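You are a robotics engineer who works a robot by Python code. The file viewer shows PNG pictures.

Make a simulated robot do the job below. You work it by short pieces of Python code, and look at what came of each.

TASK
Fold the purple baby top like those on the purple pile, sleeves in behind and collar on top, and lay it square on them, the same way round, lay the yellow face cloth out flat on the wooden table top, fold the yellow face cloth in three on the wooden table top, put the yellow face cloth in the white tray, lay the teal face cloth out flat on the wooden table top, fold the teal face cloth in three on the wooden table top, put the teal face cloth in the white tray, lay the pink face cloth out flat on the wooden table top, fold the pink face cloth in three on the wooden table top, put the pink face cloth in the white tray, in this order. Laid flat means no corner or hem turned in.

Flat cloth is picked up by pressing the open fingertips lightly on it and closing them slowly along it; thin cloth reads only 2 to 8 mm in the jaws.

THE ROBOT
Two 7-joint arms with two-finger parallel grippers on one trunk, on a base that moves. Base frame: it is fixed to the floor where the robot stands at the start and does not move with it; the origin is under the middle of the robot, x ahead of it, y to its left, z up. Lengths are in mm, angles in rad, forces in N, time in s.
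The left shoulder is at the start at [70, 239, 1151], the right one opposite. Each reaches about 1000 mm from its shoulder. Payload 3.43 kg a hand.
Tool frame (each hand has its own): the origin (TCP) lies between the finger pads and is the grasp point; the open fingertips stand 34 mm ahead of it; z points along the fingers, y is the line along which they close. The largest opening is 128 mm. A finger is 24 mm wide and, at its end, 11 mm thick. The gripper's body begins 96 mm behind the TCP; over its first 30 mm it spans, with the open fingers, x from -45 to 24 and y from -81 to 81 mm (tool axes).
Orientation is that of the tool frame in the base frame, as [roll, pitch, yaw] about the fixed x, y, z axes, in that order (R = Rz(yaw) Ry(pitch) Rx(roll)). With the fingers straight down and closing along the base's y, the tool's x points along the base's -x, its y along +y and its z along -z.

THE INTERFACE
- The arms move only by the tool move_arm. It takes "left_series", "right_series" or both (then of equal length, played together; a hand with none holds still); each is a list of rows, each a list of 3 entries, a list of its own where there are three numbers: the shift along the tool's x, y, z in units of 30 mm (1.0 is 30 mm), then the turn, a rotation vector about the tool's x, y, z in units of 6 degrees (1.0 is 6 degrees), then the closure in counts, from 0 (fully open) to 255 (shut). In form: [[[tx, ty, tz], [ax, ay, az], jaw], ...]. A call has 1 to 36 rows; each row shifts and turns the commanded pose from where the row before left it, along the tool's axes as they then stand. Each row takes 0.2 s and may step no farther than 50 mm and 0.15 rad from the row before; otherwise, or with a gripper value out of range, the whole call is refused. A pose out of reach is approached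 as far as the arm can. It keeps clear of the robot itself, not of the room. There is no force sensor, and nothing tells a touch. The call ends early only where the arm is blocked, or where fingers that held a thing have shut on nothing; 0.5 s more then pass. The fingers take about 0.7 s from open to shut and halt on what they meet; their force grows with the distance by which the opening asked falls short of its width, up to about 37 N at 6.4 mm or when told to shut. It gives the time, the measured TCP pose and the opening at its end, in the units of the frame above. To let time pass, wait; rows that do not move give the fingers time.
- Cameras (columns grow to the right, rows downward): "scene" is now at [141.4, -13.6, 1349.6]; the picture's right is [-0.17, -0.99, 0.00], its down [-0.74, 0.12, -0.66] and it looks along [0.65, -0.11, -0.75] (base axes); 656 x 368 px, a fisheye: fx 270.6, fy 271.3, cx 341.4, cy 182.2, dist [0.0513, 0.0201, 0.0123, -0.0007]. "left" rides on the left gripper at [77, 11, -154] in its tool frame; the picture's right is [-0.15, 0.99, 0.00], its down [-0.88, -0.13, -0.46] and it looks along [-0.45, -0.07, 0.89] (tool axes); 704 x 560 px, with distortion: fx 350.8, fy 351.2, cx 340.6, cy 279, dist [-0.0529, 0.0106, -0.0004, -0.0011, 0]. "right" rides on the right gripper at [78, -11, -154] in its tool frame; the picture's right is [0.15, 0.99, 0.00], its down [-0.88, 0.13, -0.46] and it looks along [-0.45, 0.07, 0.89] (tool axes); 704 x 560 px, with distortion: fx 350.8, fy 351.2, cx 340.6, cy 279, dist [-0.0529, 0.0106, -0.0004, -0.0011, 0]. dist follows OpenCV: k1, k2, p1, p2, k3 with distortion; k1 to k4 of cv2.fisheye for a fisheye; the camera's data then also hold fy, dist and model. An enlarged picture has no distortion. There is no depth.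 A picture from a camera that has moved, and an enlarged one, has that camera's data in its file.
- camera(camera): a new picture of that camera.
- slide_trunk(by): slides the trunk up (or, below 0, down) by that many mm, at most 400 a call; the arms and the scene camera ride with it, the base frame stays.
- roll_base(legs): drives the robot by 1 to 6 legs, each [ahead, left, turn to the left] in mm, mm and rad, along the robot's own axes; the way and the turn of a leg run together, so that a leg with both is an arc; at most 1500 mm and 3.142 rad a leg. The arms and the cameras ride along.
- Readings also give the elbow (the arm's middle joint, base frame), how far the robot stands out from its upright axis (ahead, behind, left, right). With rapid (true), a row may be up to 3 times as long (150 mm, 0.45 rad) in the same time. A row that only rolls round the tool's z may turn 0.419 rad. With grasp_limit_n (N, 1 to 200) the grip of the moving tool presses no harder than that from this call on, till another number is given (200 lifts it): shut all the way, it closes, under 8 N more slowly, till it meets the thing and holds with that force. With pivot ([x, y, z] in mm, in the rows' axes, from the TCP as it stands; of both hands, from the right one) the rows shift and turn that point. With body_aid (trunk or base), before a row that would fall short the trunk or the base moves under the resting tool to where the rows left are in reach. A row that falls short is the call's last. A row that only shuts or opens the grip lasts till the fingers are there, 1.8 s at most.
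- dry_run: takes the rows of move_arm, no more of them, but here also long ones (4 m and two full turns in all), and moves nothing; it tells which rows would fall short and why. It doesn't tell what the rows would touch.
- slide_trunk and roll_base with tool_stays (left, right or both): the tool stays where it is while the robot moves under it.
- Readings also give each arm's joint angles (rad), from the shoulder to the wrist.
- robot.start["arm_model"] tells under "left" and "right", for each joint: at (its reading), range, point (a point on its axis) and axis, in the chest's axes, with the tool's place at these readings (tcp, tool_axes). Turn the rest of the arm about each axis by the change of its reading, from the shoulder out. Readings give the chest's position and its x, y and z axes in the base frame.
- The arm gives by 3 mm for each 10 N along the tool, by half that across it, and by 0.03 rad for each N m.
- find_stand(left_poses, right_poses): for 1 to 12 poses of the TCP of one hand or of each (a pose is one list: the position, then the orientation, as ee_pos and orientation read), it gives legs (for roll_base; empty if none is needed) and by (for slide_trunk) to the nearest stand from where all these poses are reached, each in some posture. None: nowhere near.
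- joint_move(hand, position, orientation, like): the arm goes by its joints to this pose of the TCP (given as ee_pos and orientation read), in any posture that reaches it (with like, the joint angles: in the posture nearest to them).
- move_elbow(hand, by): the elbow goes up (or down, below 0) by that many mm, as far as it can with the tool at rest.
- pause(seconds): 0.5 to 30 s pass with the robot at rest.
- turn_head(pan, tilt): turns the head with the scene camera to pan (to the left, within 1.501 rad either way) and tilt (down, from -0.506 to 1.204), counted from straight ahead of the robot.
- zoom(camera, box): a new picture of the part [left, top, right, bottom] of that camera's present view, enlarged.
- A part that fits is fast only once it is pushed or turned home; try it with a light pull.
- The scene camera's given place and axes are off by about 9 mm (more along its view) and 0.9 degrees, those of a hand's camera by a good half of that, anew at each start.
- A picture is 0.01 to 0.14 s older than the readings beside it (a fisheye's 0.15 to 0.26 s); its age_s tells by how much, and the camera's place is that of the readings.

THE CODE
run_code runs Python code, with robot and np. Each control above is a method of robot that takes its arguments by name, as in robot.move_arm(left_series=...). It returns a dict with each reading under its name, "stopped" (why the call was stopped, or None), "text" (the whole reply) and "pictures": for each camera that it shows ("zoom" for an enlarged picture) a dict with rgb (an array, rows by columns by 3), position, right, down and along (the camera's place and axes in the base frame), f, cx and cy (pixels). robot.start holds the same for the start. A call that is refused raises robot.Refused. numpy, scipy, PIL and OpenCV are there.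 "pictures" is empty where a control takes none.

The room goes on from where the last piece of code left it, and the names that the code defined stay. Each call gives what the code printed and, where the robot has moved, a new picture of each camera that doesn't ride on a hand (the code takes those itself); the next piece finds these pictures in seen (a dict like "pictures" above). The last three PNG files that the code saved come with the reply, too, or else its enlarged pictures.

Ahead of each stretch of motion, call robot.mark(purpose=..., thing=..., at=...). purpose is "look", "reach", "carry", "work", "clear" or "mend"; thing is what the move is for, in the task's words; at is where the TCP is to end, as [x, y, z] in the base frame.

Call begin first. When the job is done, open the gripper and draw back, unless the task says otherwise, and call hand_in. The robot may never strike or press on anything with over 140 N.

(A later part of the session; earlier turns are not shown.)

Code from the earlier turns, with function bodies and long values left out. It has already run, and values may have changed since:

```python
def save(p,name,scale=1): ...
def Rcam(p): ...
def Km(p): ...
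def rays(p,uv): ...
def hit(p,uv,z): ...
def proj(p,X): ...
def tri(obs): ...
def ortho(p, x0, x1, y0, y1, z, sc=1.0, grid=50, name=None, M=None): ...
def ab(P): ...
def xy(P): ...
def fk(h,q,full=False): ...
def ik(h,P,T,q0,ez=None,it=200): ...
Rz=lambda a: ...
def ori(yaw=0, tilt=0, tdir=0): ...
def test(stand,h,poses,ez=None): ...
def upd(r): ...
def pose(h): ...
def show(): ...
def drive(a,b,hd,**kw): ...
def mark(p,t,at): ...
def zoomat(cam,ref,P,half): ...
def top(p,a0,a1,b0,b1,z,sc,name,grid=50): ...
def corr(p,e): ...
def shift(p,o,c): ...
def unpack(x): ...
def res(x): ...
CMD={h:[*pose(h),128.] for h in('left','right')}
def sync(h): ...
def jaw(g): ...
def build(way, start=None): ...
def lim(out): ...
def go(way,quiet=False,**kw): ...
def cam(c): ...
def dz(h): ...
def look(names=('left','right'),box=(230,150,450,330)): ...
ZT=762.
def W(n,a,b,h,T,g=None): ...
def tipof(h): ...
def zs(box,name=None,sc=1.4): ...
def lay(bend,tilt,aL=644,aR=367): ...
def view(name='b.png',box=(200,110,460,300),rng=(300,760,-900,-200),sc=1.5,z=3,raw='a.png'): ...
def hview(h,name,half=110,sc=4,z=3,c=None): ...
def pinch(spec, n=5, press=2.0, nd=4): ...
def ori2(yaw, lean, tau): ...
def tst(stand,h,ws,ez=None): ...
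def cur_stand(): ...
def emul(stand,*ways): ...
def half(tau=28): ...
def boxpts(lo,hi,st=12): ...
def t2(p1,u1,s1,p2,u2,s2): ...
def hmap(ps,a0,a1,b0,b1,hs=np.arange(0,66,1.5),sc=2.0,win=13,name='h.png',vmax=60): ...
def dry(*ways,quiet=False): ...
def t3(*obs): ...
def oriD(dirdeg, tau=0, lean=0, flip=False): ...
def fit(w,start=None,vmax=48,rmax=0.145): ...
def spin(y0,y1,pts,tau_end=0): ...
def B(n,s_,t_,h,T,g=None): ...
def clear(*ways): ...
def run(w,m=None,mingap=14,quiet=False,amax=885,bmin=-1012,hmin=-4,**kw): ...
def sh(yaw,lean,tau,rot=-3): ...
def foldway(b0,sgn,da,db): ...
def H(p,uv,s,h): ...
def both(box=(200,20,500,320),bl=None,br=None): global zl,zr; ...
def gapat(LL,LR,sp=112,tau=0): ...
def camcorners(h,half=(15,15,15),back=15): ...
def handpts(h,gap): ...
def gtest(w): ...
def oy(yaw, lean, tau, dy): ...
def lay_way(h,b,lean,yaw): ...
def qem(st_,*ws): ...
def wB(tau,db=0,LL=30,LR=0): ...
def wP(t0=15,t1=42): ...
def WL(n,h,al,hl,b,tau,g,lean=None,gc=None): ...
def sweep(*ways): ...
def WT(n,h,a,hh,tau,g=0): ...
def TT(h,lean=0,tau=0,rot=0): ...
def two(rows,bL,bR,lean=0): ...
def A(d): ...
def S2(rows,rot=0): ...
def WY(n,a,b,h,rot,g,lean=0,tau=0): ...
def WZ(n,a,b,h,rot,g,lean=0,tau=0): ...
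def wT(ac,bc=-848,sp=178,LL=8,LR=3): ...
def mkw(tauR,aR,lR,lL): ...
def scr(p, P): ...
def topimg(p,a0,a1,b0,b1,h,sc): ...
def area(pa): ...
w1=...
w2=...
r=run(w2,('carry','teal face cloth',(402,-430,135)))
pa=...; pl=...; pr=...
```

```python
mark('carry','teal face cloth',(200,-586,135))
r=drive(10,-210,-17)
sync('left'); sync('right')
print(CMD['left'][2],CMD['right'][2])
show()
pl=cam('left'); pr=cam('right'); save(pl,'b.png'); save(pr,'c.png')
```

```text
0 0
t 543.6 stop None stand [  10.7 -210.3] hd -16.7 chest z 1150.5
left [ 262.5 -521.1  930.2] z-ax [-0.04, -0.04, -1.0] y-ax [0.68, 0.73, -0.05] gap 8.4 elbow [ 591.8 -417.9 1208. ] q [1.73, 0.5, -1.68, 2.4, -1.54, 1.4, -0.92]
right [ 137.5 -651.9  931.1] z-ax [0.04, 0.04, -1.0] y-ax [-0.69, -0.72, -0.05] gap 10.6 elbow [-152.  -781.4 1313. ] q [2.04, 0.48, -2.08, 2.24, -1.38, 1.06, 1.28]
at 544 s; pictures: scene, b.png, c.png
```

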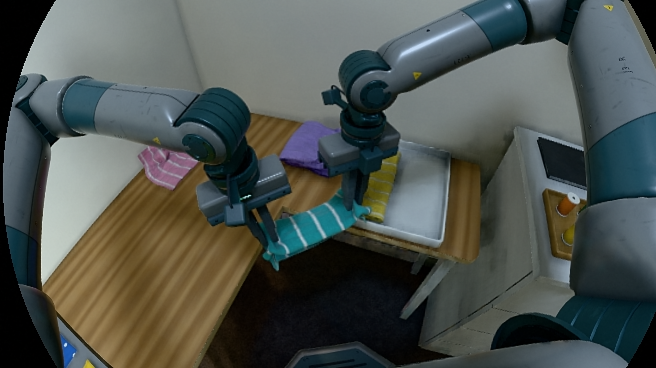

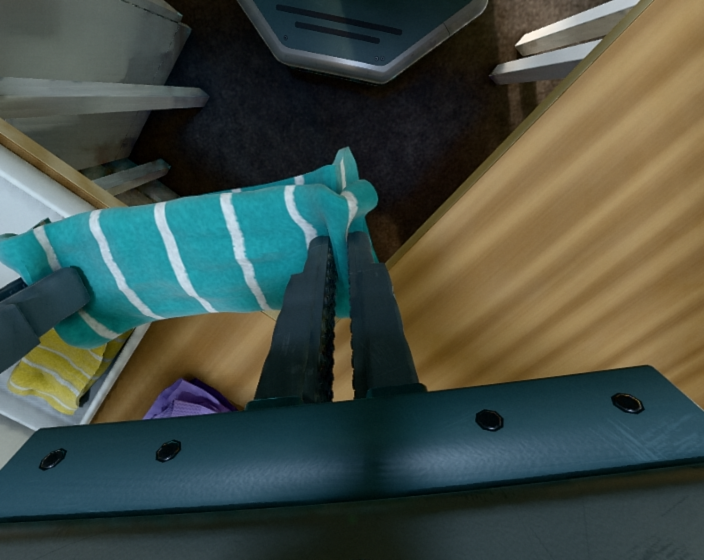

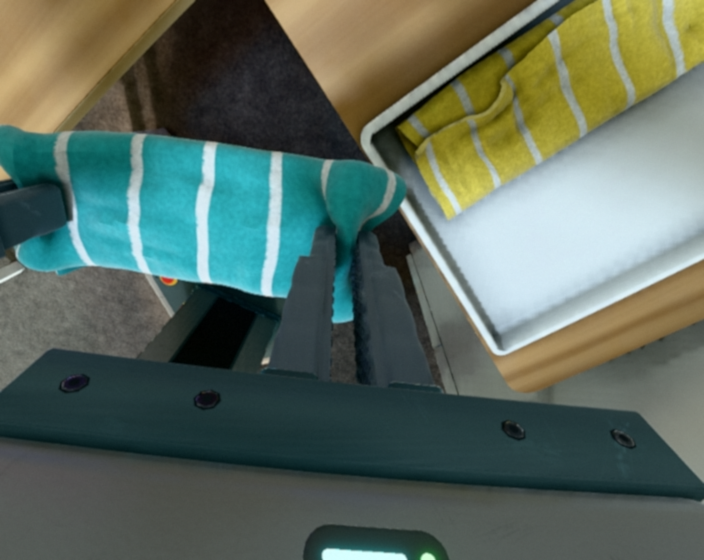

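```python
for uv in [(450,218),(500,186),(585,136),(685,73)]: print('yellow edge',H(pr,uv,1,14))
for uv in [(500,350),(600,303),(700,257),(368,133),(430,235)]: print('rim',H(pr,uv,1,35))
for uv in [(503,333),(600,290)]: print('floor',H(pr,uv,1,6))
sl=39
w={'left':[WY(6,185,-625,138,-20,0,3),WY(7,sl,-738,100,0,0,3),WY(3,sl,-740,48,0,0,3)],
   'right':[WZ(6,124,-791,138,-20,0,-3),WZ(7,sl,-916,100,0,0,-3),WZ(3,sl,-920,48,0,0,-3)]}
w3={'left':[WY(4,sl,-762,16,0,0,3),WY(2,sl,-763,11.5,0,0,3)],'right':[WZ(4,sl,-936,20,0,0,-3),WZ(2,sl,-931,11.5,0,0,-3)]}
print(clear(w,w3)); print(dry(w,w3)); print(sweep(w,w3))
```

```text
94.8,  303.4],
       [ 101.2, -795.4,  290.6],
       [ 101.2, -796.1,  277.8],
       ...,
       [ -13.4, -705.8,  301. ],
       [ -12.6, -688.7,  322.2],
       [ -12.6, -689.8,  300.2]], shape=(1332, 3))), (12, 'left', array([[  84. , -808.7,  298. ],
       [  84. , -809.4,  285.2],
       [  84. , -810.1,  272.4],
       ...,
       [ -35. , -725.6,  295.6],
       [ -35. , -708.4,  316.8],
       [ -35. , -709.6,  294.8]], shape=(1332, 3))), (13, 'left', array([[  84. , -809.4,  280.6],
       [  84. , -810.1,  267.9],
       [  84. , -810.7,  255.1],
       ...,
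       [ -35. , -726.2,  278.3],
       [ -35. , -709.1,  299.4],
       [ -35. , -710.3,  277.4]], shape=(1332, 3))), (14, 'left', array([[  84. , -810.1,  263.3],
       [  84. , -810.7,  250.5],
       [  84. , -811.4,  237.7],
       ...,
       [ -35. , -726.9,  261. ],
       [ -35. , -709.8,  282.1],
       [ -35. , -710.9,  260.1]], shape=(1332, 3))), (15, 'left', array([[  84. , -810.7,  246. ],
       [  84. , -811.4,  233.2],
       [  84. , -812.1,  220.4],
       ...,
       [ -35. , -727.6,  243.6],
       [ -35. , -710.4,  264.8],
       [ -35. , -711.6,  242.8]], shape=(1332, 3))), (0, 'right', array([[ 146.7, -590.4,  333.4],
       [ 147.2, -589.9,  320.6],
       [ 147.6, -589.5,  307.8],
       ...,
       [ 198.3, -714.7,  332.4],
       [ 187.4, -727.9,  353.6],
       [ 188.1, -727.1,  331.6]], shape=(1332, 3))), (1, 'right', array([[ 138.6, -613.4,  333.9],
       [ 139. , -612.9,  321.1],
       [ 139.4, -612.3,  308.4],
       ...,
       [ 198.5, -733.9,  332.9],
       [ 188.5, -747.7,  354. ],
       [ 189.2, -746.8,  332. ]], shape=(1332, 3))), (2, 'right', array([[ 130.4, -636.7,  334.4],
       [ 130.7, -636.2,  321.7],
       [ 131.1, -635.6,  308.9],
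       ...,
       [ 198.4, -752.8,  333.3],
       [ 189.4, -767.4,  354.5],
       [ 190. , -766.4,  332.5]], shape=(1332, 3))), (3, 'right', array([[ 122.2, -660.5,  334.9],
       [ 122.5, -659.9,  322.2],
       [ 122.8, -659.3,  309.4],
       ...,
       [ 198. , -771.6,  333.8],
       [ 190. , -786.8,  354.9],
       [ 190.6, -785.8,  332.9]], shape=(1332, 3))), (4, 'right', array([[ 114. , -684.6,  335.5],
       [ 114.3, -684. ,  322.7],
       [ 114.6, -683.4,  309.9],
       ...,
       [ 197.3, -790.3,  334.2],
       [ 190.3, -806. ,  355.4],
       [ 190.8, -804.9,  333.4]], shape=(1332, 3))), (5, 'right', array([[ 105.9, -709.1,  336. ],
       [ 106.1, -708.5,  323.2],
       [ 106.4, -707.9,  310.4],
       ...,
       [ 196.2, -808.9,  334.7],
       [ 190.4, -825. ,  355.8],
       [ 190.8, -823.9,  333.8]], shape=(1332, 3))), (6, 'right', array([[  89.7, -728. ,  330.5],
       [  89.9, -727.3,  317.8],
       [  90.1, -726.7,  305. ],
       ...,
       [ 184.9, -823.1,  329.3],
       [ 179.8, -839.5,  350.4],
       [ 180.2, -838.4,  328.4]], shape=(1332, 3))), (7, 'right', array([[  73.6, -747. ,  325.1],
       [  73.7, -746.4,  312.3],
       [  73.9, -745.7,  299.6],
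       ...,
       [ 173.4, -837.3,  323.8],
       [ 169.2, -853.9,  345. ],
       [ 169.4, -852.8,  323. ]], shape=(1332, 3))), (8, 'right', array([[  57.5, -766.3,  319.7],
       [  57.6, -765.6,  306.9],
       [  57.7, -765. ,  294.1],
       ...,
       [ 161.7, -851.5,  318.4],
       [ 158.3, -868.3,  339.5],
       [ 158.5, -867.1,  317.6]], shape=(1332, 3))), (9, 'right', array([[  41.5, -785.7,  314.3],
       [  41.6, -785.1,  301.5],
       [  41.7, -784.4,  288.7],
       ...,
       [ 149.8, -865.6,  313. ],
       [ 147.2, -882.6,  334.1],
       [ 147.4, -881.4,  312.1]], shape=(1332, 3))), (10, 'right', array([[  25.6, -805.4,  308.8],
       [  25.6, -804.7,  296. ],
       [  25.7, -804.1,  283.3],
       ...,
       [ 137.7, -879.8,  307.5],
       [ 136. , -896.8,  328.7],
       [ 136.1, -895.7,  306.7]], shape=(1332, 3))), (11, 'right', array([[   9.7, -825.2,  303.4],
       [   9.8, -824.6,  290.6],
       [   9.8, -823.9,  277.8],
       ...,
       [ 125.4, -893.9,  302.1],
       [ 124.6, -911. ,  323.2],
       [ 124.6, -909.9,  301.3]], shape=(1332, 3))), (12, 'right', array([[  -6. , -845.3,  298. ],
       [  -6. , -844.6,  285.2],
       [  -6. , -843.9,  272.4],
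       ...,
       [ 113. , -908.1,  296.7],
       [ 113. , -925.2,  317.8],
       [ 113. , -924.1,  295.8]], shape=(1332, 3))), (13, 'right', array([[  -6. , -846.6,  280.6],
       [  -6. , -845.9,  267.9],
       [  -6. , -845.3,  255.1],
       ...,
       [ 113. , -909.4,  279.3],
       [ 113. , -926.6,  300.5],
       [ 113. , -925.4,  278.5]], shape=(1332, 3))), (14, 'right', array([[  -6. , -847.9,  263.3],
       [  -6. , -847.3,  250.5],
       [  -6. , -846.6,  237.7],
       ...,
       [ 113. , -910.8,  262. ],
       [ 113. , -927.9,  283.1],
       [ 113. , -926.8,  261.2]], shape=(1332, 3))), (15, 'right', array([[  -6. , -849.3,  246. ],
       [  -6. , -848.6,  233.2],
       [  -6. , -847.9,  220.4],
       ...,
       [ 113. , -912.1,  244.7],
       [ 113. , -929.2,  265.8],
       [ 113. , -928.1,  243.8]], shape=(1332, 3))), (16, 'left', array([[  84. , -816.2,  238. ],
       [  84. , -816.9,  225.2],
       [  84. , -817.6,  212.4],
       ...,
       [ -35. , -733.1,  235.6],
       [ -35. , -715.9,  256.8],
       [ -35. , -717.1,  234.8]], shape=(1332, 3))), (17, 'left', array([[  84. , -821.7,  230. ],
       [  84. , -822.4,  217.2],
       [  84. , -823.1,  204.4],
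       ...,
       [ -35. , -738.6,  227.6],
       [ -35. , -721.4,  248.8],
       [ -35. , -722.6,  226.8]], shape=(1332, 3))), (18, 'left', array([[  84. , -827.2,  222. ],
       [  84. , -827.9,  209.2],
       [  84. , -828.6,  196.4],
       ...,
       [ -35. , -744.1,  219.6],
       [ -35. , -726.9,  240.8],
       [ -35. , -728.1,  218.8]], shape=(1332, 3))), (19, 'left', array([[  84. , -832.7,  214. ],
       [  84. , -833.4,  201.2],
       [  84. , -834.1,  188.4],
       ...,
       [ -35. , -749.6,  211.6],
       [ -35. , -732.4,  232.8],
       [ -35. , -733.6,  210.8]], shape=(1332, 3))), (20, 'left', array([[  84. , -833.2,  211.7],
       [  84. , -833.9,  198.9],
       [  84. , -834.6,  186.2],
       ...,
       [ -35. , -750.1,  209.4],
       [ -35. , -732.9,  230.5],
       [ -35. , -734.1,  208.5]], shape=(1332, 3))), (21, 'left', array([[  84. , -833.7,  209.5],
       [  84. , -834.4,  196.7],
       [  84. , -835.1,  183.9],
       ...,
       [ -35. , -750.6,  207.1],
       [ -35. , -733.4,  228.3],
       [ -35. , -734.6,  206.3]], shape=(1332, 3))), (16, 'right', array([[  -6. , -853.3,  239. ],
       [  -6. , -852.6,  226.2],
       [  -6. , -851.9,  213.4],
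       ...,
       [ 113. , -916.1,  237.7],
       [ 113. , -933.2,  258.8],
       [ 113. , -932.1,  236.8]], shape=(1332, 3))), (17, 'right', array([[  -6. , -857.3,  232. ],
       [  -6. , -856.6,  219.2],
       [  -6. , -855.9,  206.4],
       ...,
       [ 113. , -920.1,  230.7],
       [ 113. , -937.2,  251.8],
       [ 113. , -936.1,  229.8]], shape=(1332, 3))), (18, 'right', array([[  -6. , -861.3,  225. ],
       [  -6. , -860.6,  212.2],
       [  -6. , -859.9,  199.4],
       ...,
       [ 113. , -924.1,  223.7],
       [ 113. , -941.2,  244.8],
       [ 113. , -940.1,  222.8]], shape=(1332, 3))), (19, 'right', array([[  -6. , -865.3,  218. ],
       [  -6. , -864.6,  205.2],
       [  -6. , -863.9,  192.4],
       ...,
       [ 113. , -928.1,  216.7],
       [ 113. , -945.2,  237.8],
       [ 113. , -944.1,  215.8]], shape=(1332, 3))), (20, 'right', array([[  -6. , -862.8,  213.7],
       [  -6. , -862.1,  200.9],
       [  -6. , -861.4,  188.2],
       ...,
       [ 113. , -925.6,  212.4],
       [ 113. , -942.7,  233.6],
       [ 113. , -941.6,  211.6]], shape=(1332, 3))), (21, 'right', array([[  -6. , -860.3,  209.5],
       [  -6. , -859.6,  196.7],
       [  -6. , -858.9,  183.9],
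       ...,
       [ 113. , -923.1,  208.2],
       [ 113. , -940.2,  229.3],
       [ 113. , -939.1,  207.3]], shape=(1332, 3)))]
at 544 s; pictures: scene
```

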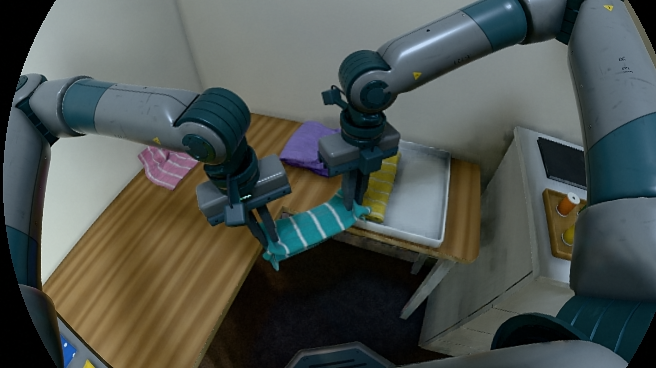

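```python
for uv in [(450,218),(500,186),(585,136),(685,73)]: print('yellow edge',H(pr,uv,1,14))
for uv in [(500,350),(600,303),(700,257),(368,133),(430,235)]: print('rim',H(pr,uv,1,35))
for uv in [(503,333),(600,290)]: print('floor',H(pr,uv,1,6))
clear(w,w3); print(dry(w,w3))
```

```text
yellow edge [  70. -714.]
yellow edge [  71. -764.]
yellow edge [  70. -839.]
yellow edge [  71. -919.]
rim [ -74. -691.]
rim [ -75. -793.]
rim [ -79. -882.]
rim [ 174. -693.]
rim [  75. -692.]
floor [ -81. -702.]
floor [ -87. -807.]
hand gap min 20 at row 23; max a 356, min b -1027, min h 10.9
dry (x1): every row is in reach
True
at 544 s; pictures: scene
```

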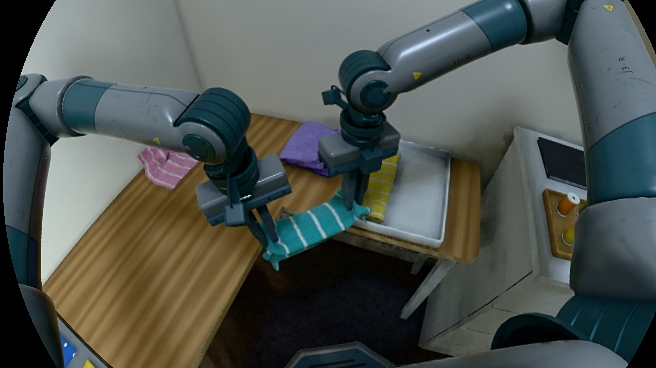

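```python
sl=38
w={'left':[WY(6,185,-625,138,-20,0,3),WY(7,sl,-737,100,0,0,3),WY(3,sl,-739,48,0,0,3),WY(4,sl,-757,17,0,0,3),WY(2,sl,-758,13,0,0,3)],
   'right':[WZ(6,124,-791,138,-20,0,-3),WZ(7,sl,-915,100,0,0,-3),WZ(3,sl,-919,48,0,0,-3),WZ(4,sl,-932,21,0,0,-3),WZ(2,sl,-927,13,0,0,-3)]}
r=run(w,('carry','teal face cloth',(sl,-842,13)),bmin=-1030)
if r is not None:
    pl=cam('left'); pr=cam('right'); save(pl,'b.png'); save(pr,'c.png')
    pa=zs((345,130,465,255),'a.png')
```

```text
hand gap min 21 at row 22; max a 356, min b -1023, min h 12.4
dry (x1): every row is in reach
t 548.5 stop None stand [  10.7 -210.2] hd -16.7 chest z 1150.7
left [  36.4 -755.7  812. ] z-ax [0.0, -0.05, -1.0] y-ax [0.01, 1.0, -0.05] gap 8.1 elbow [ 324.6 -580.5 1125. ] q [1.52, -0.25, -1.8, 1.4, -1.63, 1.33, -0.4]
right [  37.2 -929.7  811. ] z-ax [-0.0, 0.05, -1.0] y-ax [0.0, -1.0, -0.05] gap 9.9 elbow [-244.7 -806.1 1182. ] q [1.71, 0.74, -2.09, 1.54, -1.4, 1.17, -0.35]
  dev left [-1.6  0.5  3. ] rot 0.011 gap 8.1
  dev right [-0.8 -0.9  2. ] rot 0.004 gap 9.9
at 549 s; pictures: scene, b.png, c.png, a.png
```

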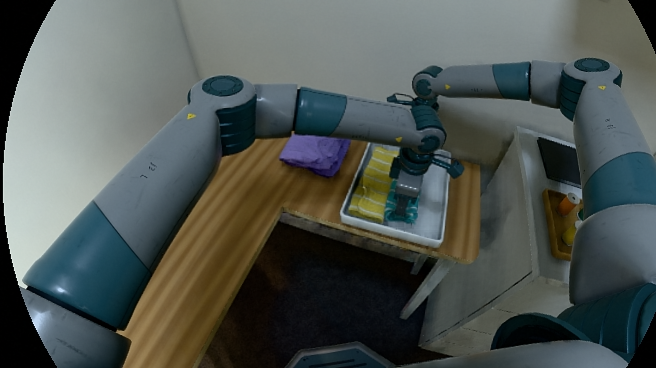

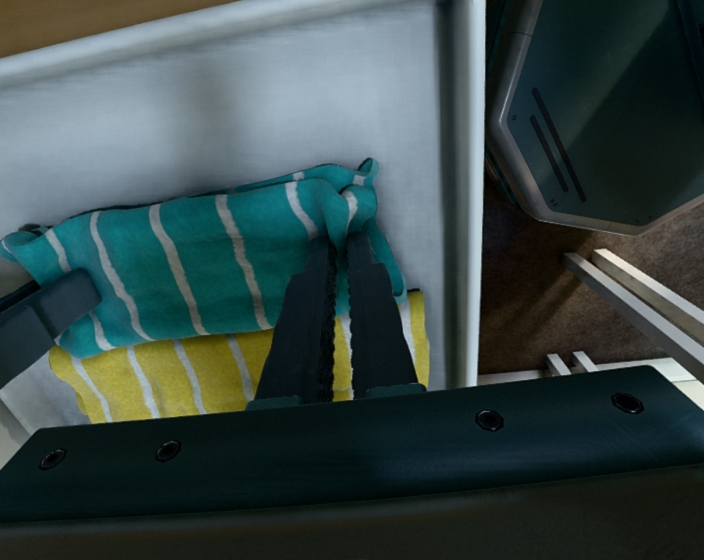

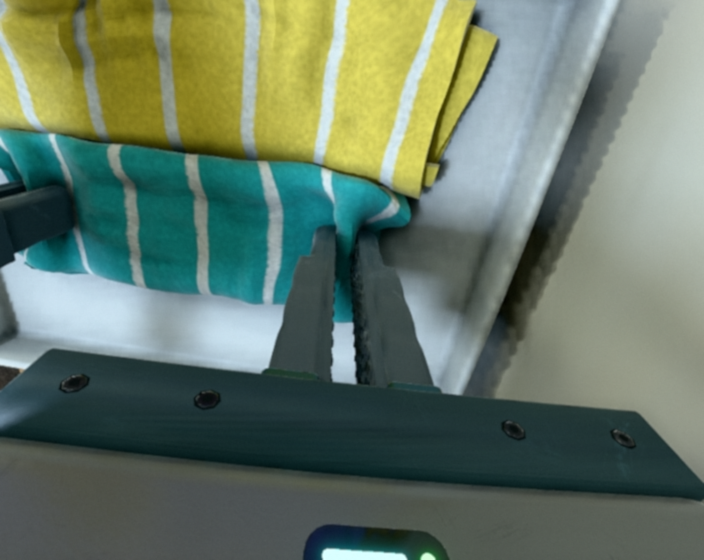

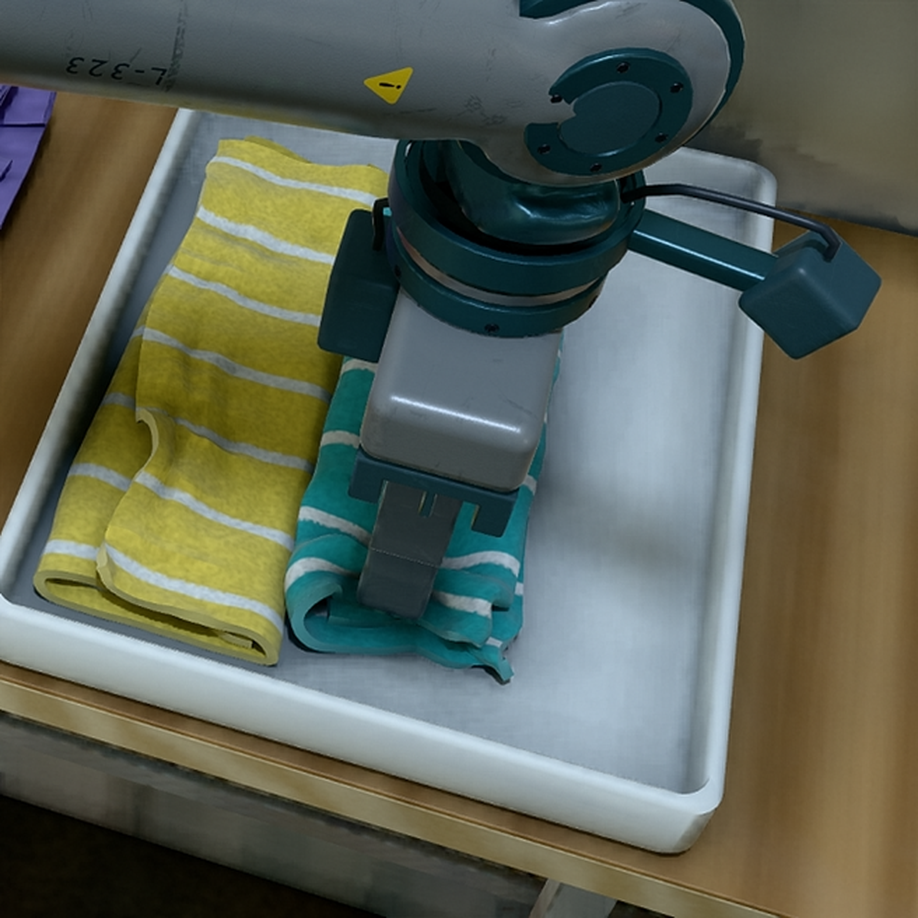

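```python
w={'left':[WY(6,sl,-741,13,0,48,2),WY(1,sl,-741,13,0,48,2),WY(2,sl,-741,42,0,48,2),WY(4,sl+10,-725,120,0,48,2)],
   'right':[WZ(6,sl,-943,13,0,48,-1),WZ(1,sl,-943,13,0,48,-1),WZ(2,sl,-942,42,0,48,-1),WZ(4,sl+10,-925,120,0,48,-1)]}
r=run(w,('clear','teal face cloth',(sl+10,-825,120)),bmin=-1030)
if r is not None:
    robot.pause(seconds=0.5)
    pl=cam('left'); pr=cam('right'); save(pl,'b.png'); save(pr,'c.png')
    pa=zs((345,130,465,255),'a.png')
```

```text
hand gap min 21 at row 0; max a 154, min b -1027, min h 11.8
dry (x1): every row is in reach
t 552.5 stop None stand [  10.7 -210.3] hd -16.6 chest z 1151.1
left [  47.9 -723.2  915.8] z-ax [-0.0, -0.03, -1.0] y-ax [0.0, 1.0, -0.03] gap 48.6 elbow [ 354.3 -573.5 1195. ] q [1.69, -0.18, -1.68, 1.58, -1.5, 1.43, -0.32]
right [  47.8 -925.7  916.1] z-ax [-0.0, 0.02, -1.0] y-ax [0.0, -1.0, -0.02] gap 48.4 elbow [-252.4 -795.5 1242. ] q [1.89, 0.74, -2.07, 1.61, -1.33, 1.3, -0.31]
  dev left [-0.1  0.7 -0.2] rot 0.002 gap 48.6
  dev right [-0.2 -0.2  0.1] rot 0.003 gap 48.4
at 553 s; pictures: scene, b.png, c.png, a.png
```

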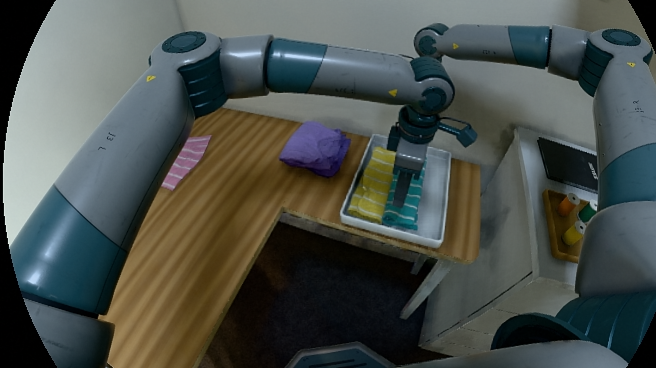

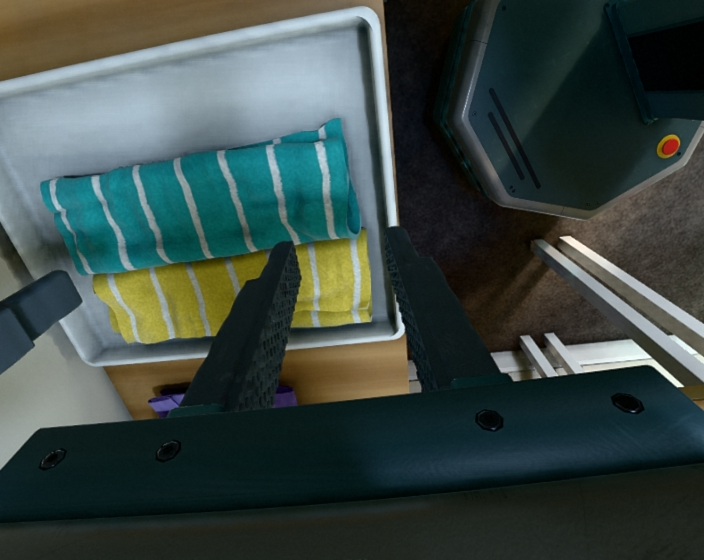

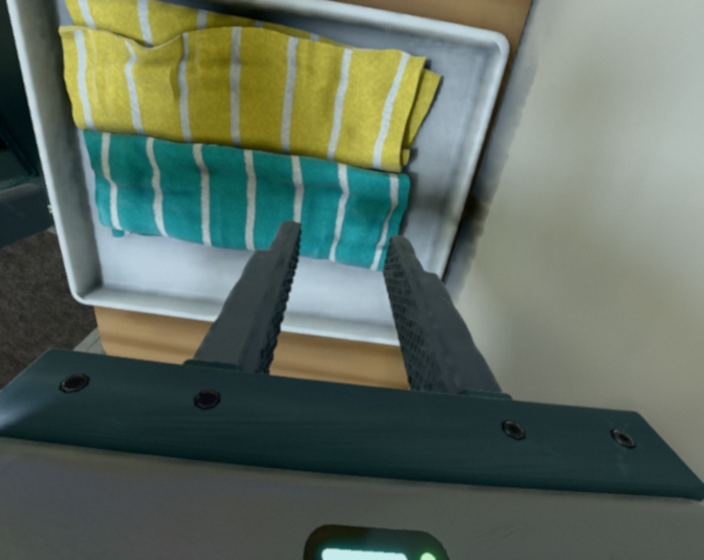

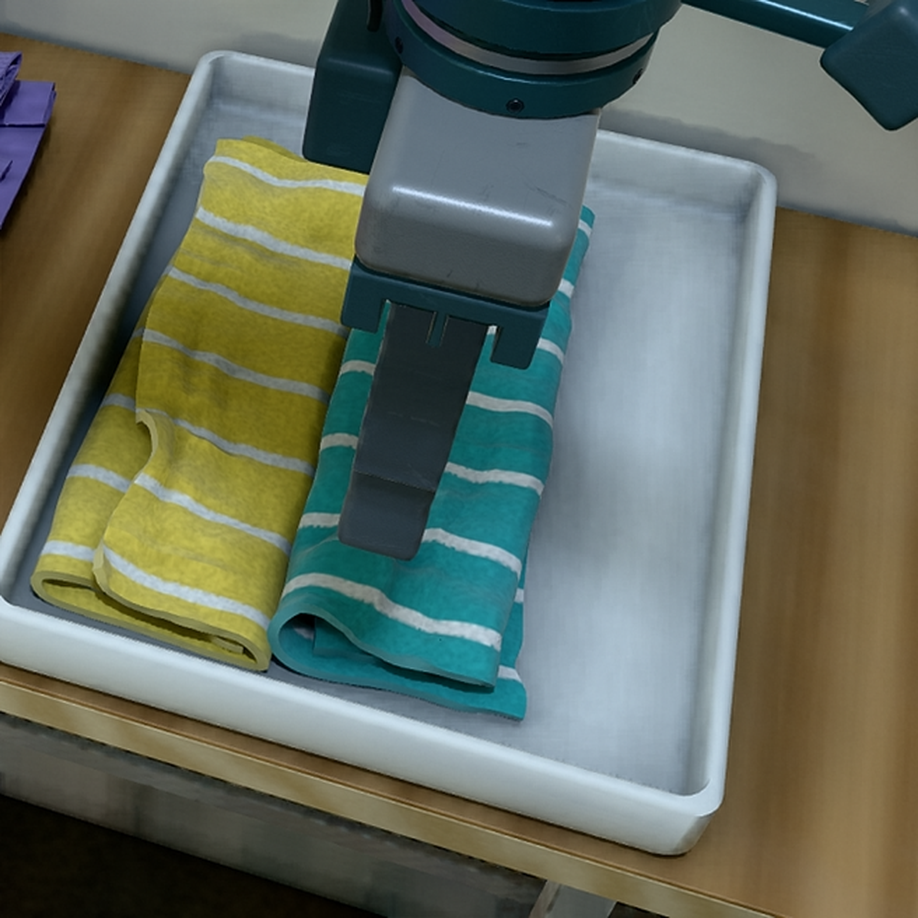

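```python
p1=zs((375,195,422,232),'a.png')
top(pl,-110,200,-1030,-670,ZT+18,2.4,'b.png',20)
top(pr,-110,200,-1030,-670,ZT+18,2.4,'c.png',20)
```

```text
at 553 s; pictures: a.png, b.png, c.png
```

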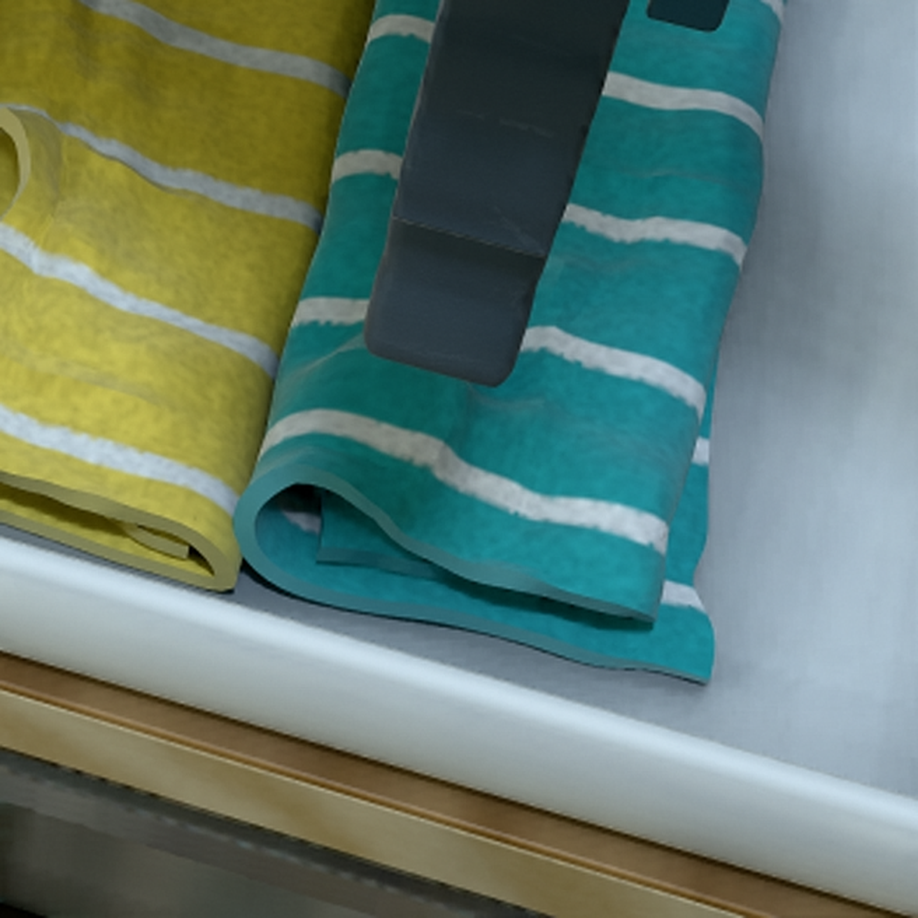

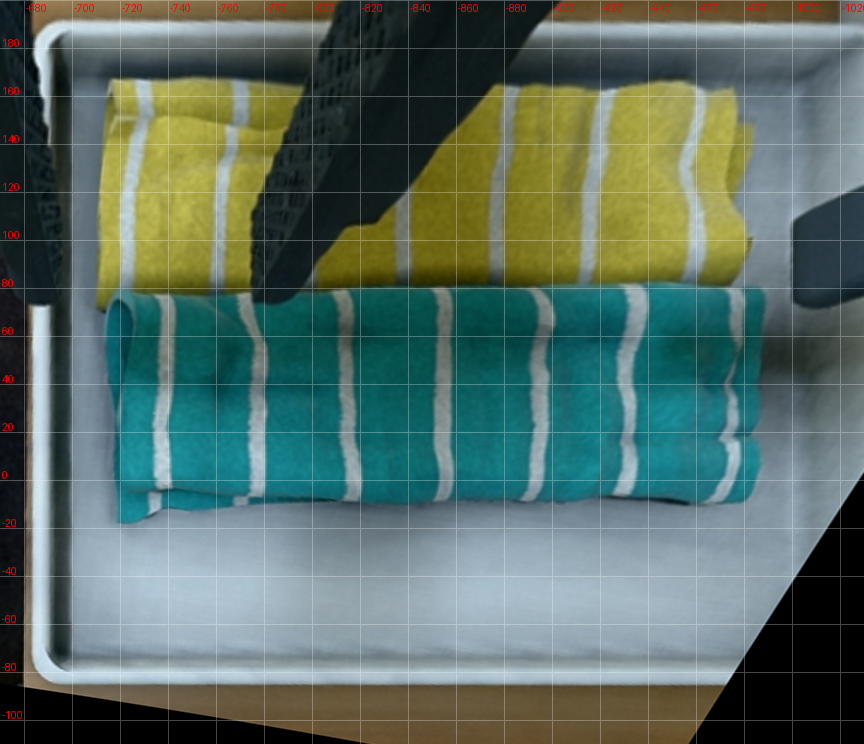

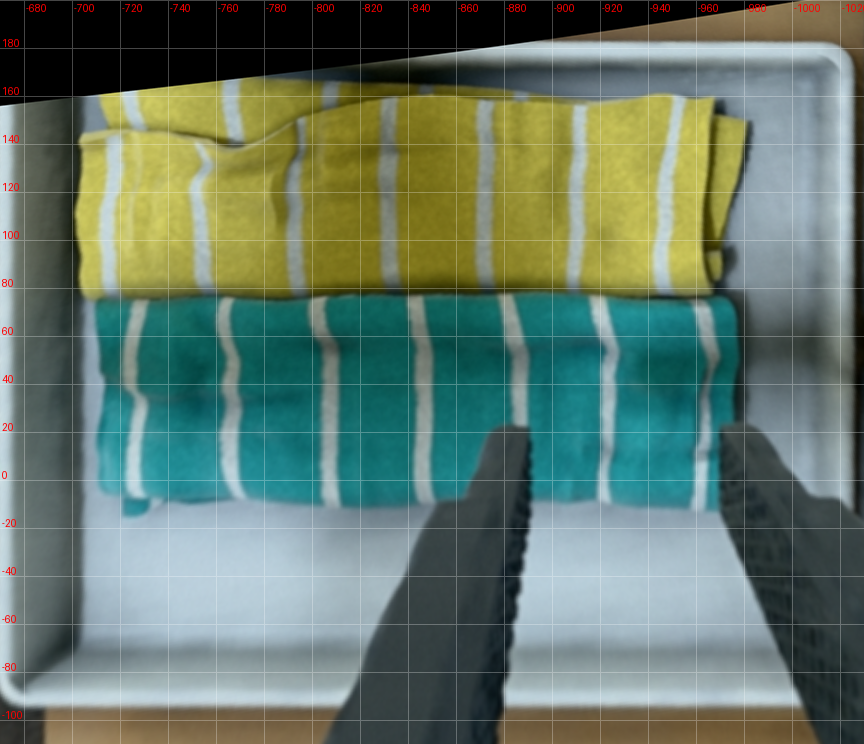

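```python
st=cur_stand(); print(st)
Rb=Rz(st[2]-45)[:2,:2]
for z in (150,200,250,300):
    print(z,[np.round(Rb.T@(H(pl,uv,1,z-ZT)-np.array(st[:2]))).tolist() for uv in [(585,220),(487,205),(448,118),(470,8),(704,140)]])
for uv in [(535,245),(565,241)]: print('leg foot',H(pl,uv,1,-ZT))
print(r['stands out'])
sc=cam('scene'); save(sc,'a.png',2)
p1=zs((180,170,460,368),'b.png')
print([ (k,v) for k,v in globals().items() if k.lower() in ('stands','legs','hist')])
```

```text
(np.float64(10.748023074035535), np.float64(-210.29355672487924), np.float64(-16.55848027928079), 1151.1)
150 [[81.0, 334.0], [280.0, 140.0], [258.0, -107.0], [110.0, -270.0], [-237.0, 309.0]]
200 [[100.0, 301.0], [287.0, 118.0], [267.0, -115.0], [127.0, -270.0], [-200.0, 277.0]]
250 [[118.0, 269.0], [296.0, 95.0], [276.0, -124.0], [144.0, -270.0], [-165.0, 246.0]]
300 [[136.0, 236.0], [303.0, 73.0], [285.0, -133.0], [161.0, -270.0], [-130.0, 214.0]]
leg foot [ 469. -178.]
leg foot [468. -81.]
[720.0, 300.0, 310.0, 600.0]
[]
at 553 s; pictures: a.png, b.png
```

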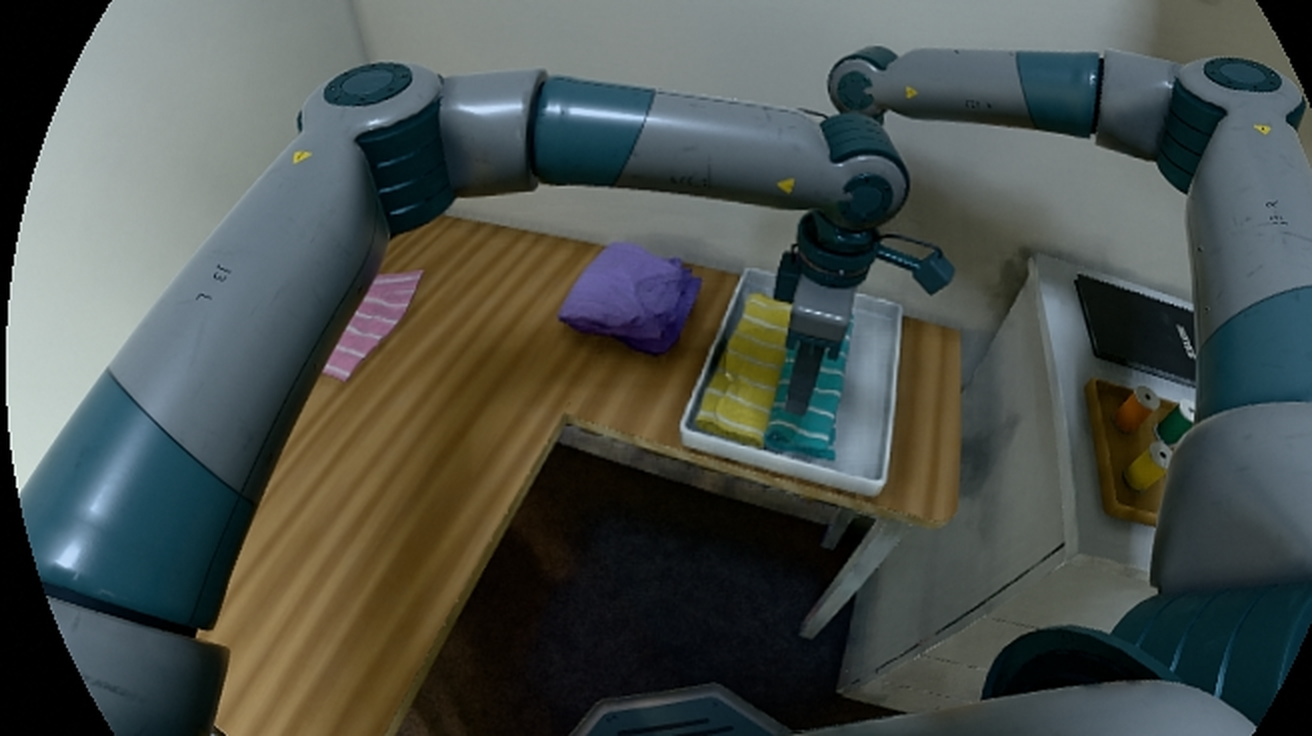

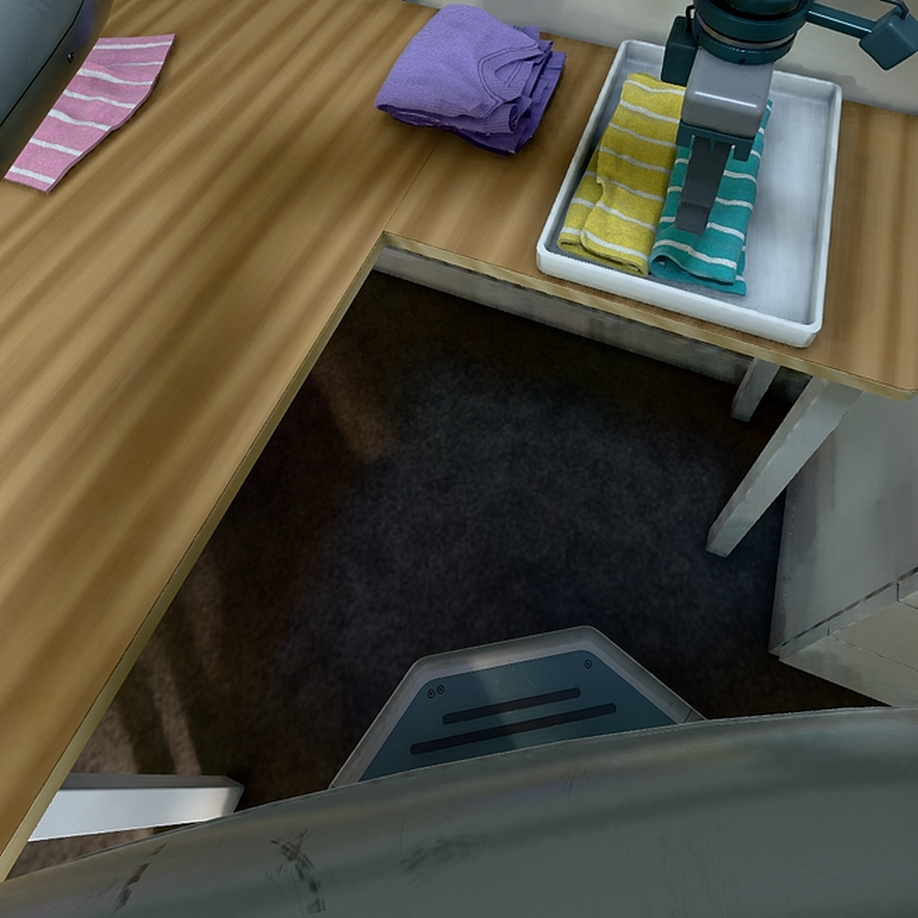

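```python
import io,contextlib
TL=TT('left',3,0,8); TR=TT('right',-3,0,8)
wa={'left':[W(14,715,-630,100,TL,36),W(4,720,-630,0,TL,36),W(6,640,-520,150,TL,0),W(8,440,-420,3,TT('left',4,0,0),0),W(6,700,-420,3,TT('left',4,0,0),0),W(8,420,-440,20,TT('left',8,0,0),0)],
    'right':[W(14,750,-855,100,TR,36),W(4,760,-858,0,TR,36),W(6,655,-750,150,TR,0),W(8,440,-650,3,TT('right',-4,0,0),0),W(6,700,-650,3,TT('right',-4,0,0),0),W(8,420,-625,20,TT('right',-8,0,0),0)]}
for stn in [(55,-340,27,1151),(50,-340,30,1151),(60,-350,24,1151)]:
    print(stn)
    try: qem(stn,wa)
    except Exception as e: print('err',e)
```

```text
(55, -340, 27, 1151)
(50, -340, 30, 1151)
(60, -350, 24, 1151)
at 553 s; pictures: scene
```

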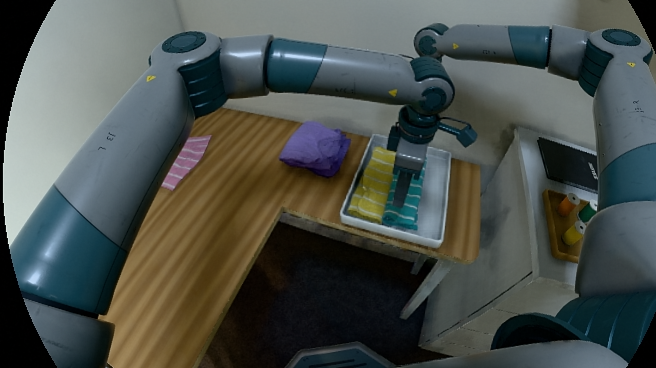

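```python
for stn in [(55,-340,27,1151),(50,-340,30,1151),(60,-350,24,1151)]:
    print(stn, str(qem(stn,wa))[:600])
import dis
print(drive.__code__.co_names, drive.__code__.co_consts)
```

```text
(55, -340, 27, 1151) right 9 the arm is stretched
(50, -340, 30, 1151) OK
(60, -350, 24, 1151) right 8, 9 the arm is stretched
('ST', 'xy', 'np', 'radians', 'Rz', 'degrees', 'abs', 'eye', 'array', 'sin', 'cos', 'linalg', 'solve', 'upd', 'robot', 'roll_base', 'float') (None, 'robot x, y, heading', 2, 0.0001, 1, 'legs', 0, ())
at 553 s; pictures: scene
```

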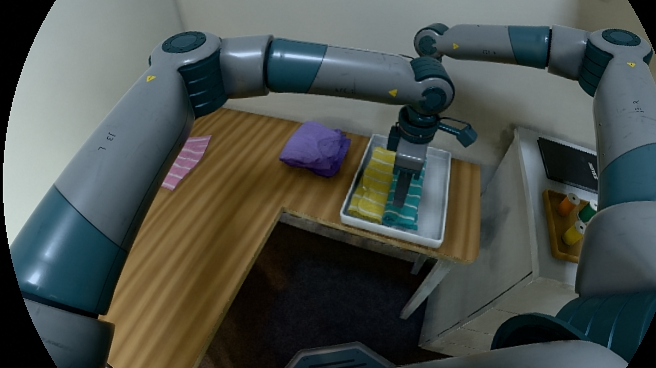

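```python
tgt=(65,-350,31)
print(qem(tgt+(1151,),wa))
st=cur_stand(); th=np.radians(tgt[2]-st[2]); p0=np.array(st[:2]); p1_=np.array(tgt[:2])
R2=lambda t:np.array([[np.cos(t),-np.sin(t)],[np.sin(t),np.cos(t)]])
c=np.linalg.solve(np.eye(2)-R2(th),p1_-R2(th)@p0)
pts=np.array([[48-45,-925-84],[48+24,-925-84],[48+113,-925],[48,-925],[-252,-795],[p0[0],p0[1]]])
for t in np.linspace(0,1,9):
    print(round(t,2),np.round((pts-c)@R2(th*t).T+c).astype(int).tolist())
```

```text
OK
0.0 [[3, -1009], [72, -1009], [161, -925], [48, -925], [-252, -795], [11, -210]]
0.12 [[86, -1025], [155, -1018], [234, -925], [122, -937], [-190, -838], [11, -230]]
0.25 [[170, -1032], [238, -1018], [307, -917], [197, -940], [-124, -875], [13, -249]]
0.38 [[254, -1030], [320, -1009], [379, -902], [271, -937], [-54, -905], [17, -268]]
0.5 [[338, -1020], [401, -992], [449, -879], [345, -925], [18, -927], [23, -286]]
0.62 [[420, -1001], [480, -967], [516, -850], [418, -906], [93, -941], [31, -303]]
0.75 [[500, -973], [556, -933], [580, -813], [488, -879], [168, -948], [41, -320]]
0.88 [[577, -938], [628, -892], [639, -770], [555, -845], [244, -947], [52, -336]]
1.0 [[649, -895], [696, -844], [694, -721], [618, -805], [319, -938], [65, -350]]
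at 553 s; pictures: scene
```

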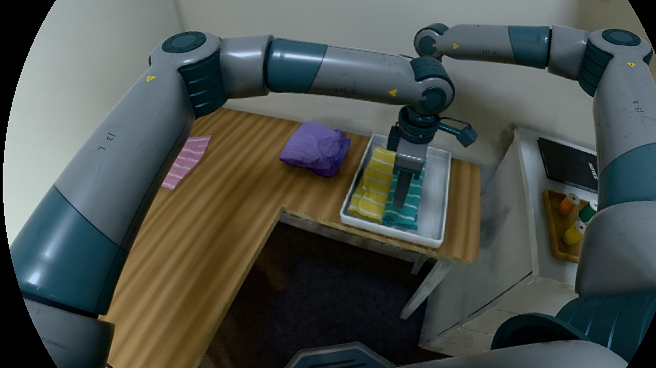

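```python
rt=8-(31+16.6)
w={'left':[W(9,165,-650,135,TT('left',4,0,rt),36)],'right':[W(9,45,-850,135,TT('right',-4,0,rt),36)]}
r=run(w,('clear','teal face cloth',(105,-750,135)),bmin=-1030)
if r is not None:
    el=Rz(45).T@np.array(r['right_elbow']); 
    pts=np.array([el[:2],[45,-850],[165,-650]])
    print([np.round((pts-c)@R2(th*t).T+c).astype(int).tolist() for t in (0.25,0.5,0.75,1)])
```

```text
hand gap min 40 at row 2; max a 265, min b -1009, min h 118.8
dry (x1): every row is in reach
t 555.5 stop None stand [  10.7 -210.3] hd -16.6 chest z 1150.6
left [ 166.3 -647.7  930.9] z-ax [-0.04, -0.05, -1.0] y-ax [-0.77, 0.64, -0.0] gap 37.0 elbow [ 489.3 -511.9 1213. ] q [1.73, 0.17, -1.69, 1.98, -1.51, 1.37, 0.62]
right [  43.1 -851.8  931.3] z-ax [0.04, 0.06, -1.0] y-ax [0.77, -0.64, -0.0] gap 37.2 elbow [-291.3 -786.3 1238. ] q [1.9, 0.84, -1.98, 1.85, -1.35, 1.32, -1.02]
  dev left [-0.2  0.5 -0. ] rot 0.002 gap 37.0
  dev right [-0.4  0.   0.4] rot 0.003 gap 37.2
[[[-164, -875], [178, -868], [255, -647]], [[-21, -935], [312, -857], [342, -626]], [[131, -964], [442, -820], [422, -587]], [[286, -962], [560, -756], [494, -533]]]
at 555 s; pictures: scene
```

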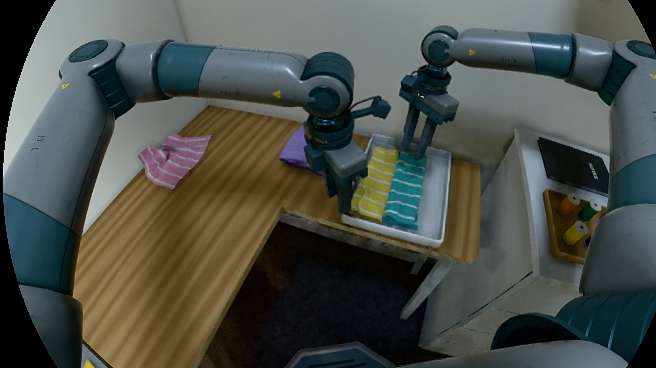

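```python
tgt=(75,-312,34)
TL=TT('left',3,0,8); TR=TT('right',-3,0,8)
wa={'left':[W(14,715,-630,100,TL,36),W(4,720,-630,0,TL,36),W(6,640,-520,150,TL,0),W(8,470,-390,3,TT('left',4,0,0),0),W(6,720,-390,3,TT('left',4,0,0),0),W(8,440,-410,20,TT('left',8,0,0),0)],
    'right':[W(14,750,-855,100,TR,36),W(4,762,-860,0,TR,36),W(6,655,-750,150,TR,0),W(8,470,-620,3,TT('right',-4,0,0),0),W(6,720,-620,3,TT('right',-4,0,0),0),W(8,440,-595,20,TT('right',-8,0,0),0)]}
print(qem(tgt+(1151,),wa))
def leg(s0,s1):
    th=np.radians(s1[2]-s0[2]); d=R2(-np.radians(s0[2]-45))@(np.array(s1[:2])-np.array(s0[:2]))
    V=np.eye(2) if abs(th)<1e-4 else np.array([[np.sin(th),-(1-np.cos(th))],[1-np.cos(th),np.sin(th)]])/th
    v=np.linalg.solve(V,d); return [float(v[0]),float(v[1]),float(th)]
def path(s0,s1,P,n=5):
    th=np.radians(s1[2]-s0[2]); c=np.linalg.solve(np.eye(2)-R2(th),np.array(s1[:2])-R2(th)@np.array(s0[:2]))
    return [(P-c)@R2(th*t).T+c for t in np.linspace(0,1,n)]
st=cur_stand()
print([np.round(x[0]).tolist() for x in path(st,tgt,pts,7)])
mid=(50,-258,20)
a_=path(st,mid,pts); b_=path(mid,tgt,a_[-1])
print([np.round(x[0]).tolist() for x in a_+b_], np.round(b_[-1]), leg(st,mid), leg(mid,tgt))
```

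```text
OK
[[-291.0, -786.0], [-200.0, -845.0], [-100.0, -889.0], [4.0, -918.0], [112.0, -932.0], [221.0, -929.0], [328.0, -911.0]]
[[-291.0, -786.0], [-189.0, -841.0], [-80.0, -879.0], [35.0, -899.0], [150.0, -901.0], [150.0, -901.0], [194.0, -907.0], [239.0, -911.0], [283.0, -913.0], [328.0, -911.0]] [[ 328. -911.]
 [ 591. -692.]
 [ 513. -472.]] [62.333683433380166, -7.95620947845051, 0.6380658503988659] [40.56416715940889, -43.74035912260179, 0.24434609527920614]
at 555 s; pictures: scene
```

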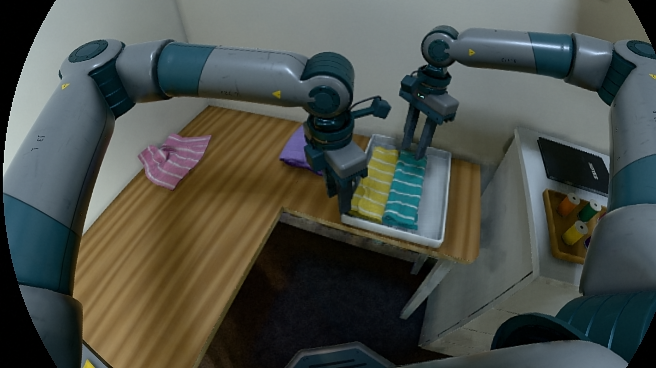

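```python
mark('reach','pink face cloth',(552,-582,135))
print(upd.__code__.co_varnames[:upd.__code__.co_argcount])
r=robot.roll_base(legs=[leg(st,mid),leg(mid,tgt)])
upd(r); sync('left'); sync('right'); show()
pa=zs((270,85,400,195),'a.png')
pr=cam('right'); save(pr,'c.png')
```

```text
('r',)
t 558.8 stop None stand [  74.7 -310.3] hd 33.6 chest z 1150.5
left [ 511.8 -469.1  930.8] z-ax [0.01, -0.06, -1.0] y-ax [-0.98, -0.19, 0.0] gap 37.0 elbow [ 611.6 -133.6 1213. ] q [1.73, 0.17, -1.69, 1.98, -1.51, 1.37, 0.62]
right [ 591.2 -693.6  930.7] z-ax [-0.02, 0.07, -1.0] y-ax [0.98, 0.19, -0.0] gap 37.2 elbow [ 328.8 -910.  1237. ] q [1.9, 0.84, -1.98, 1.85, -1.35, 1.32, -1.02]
at 559 s; pictures: scene, a.png, c.png
```

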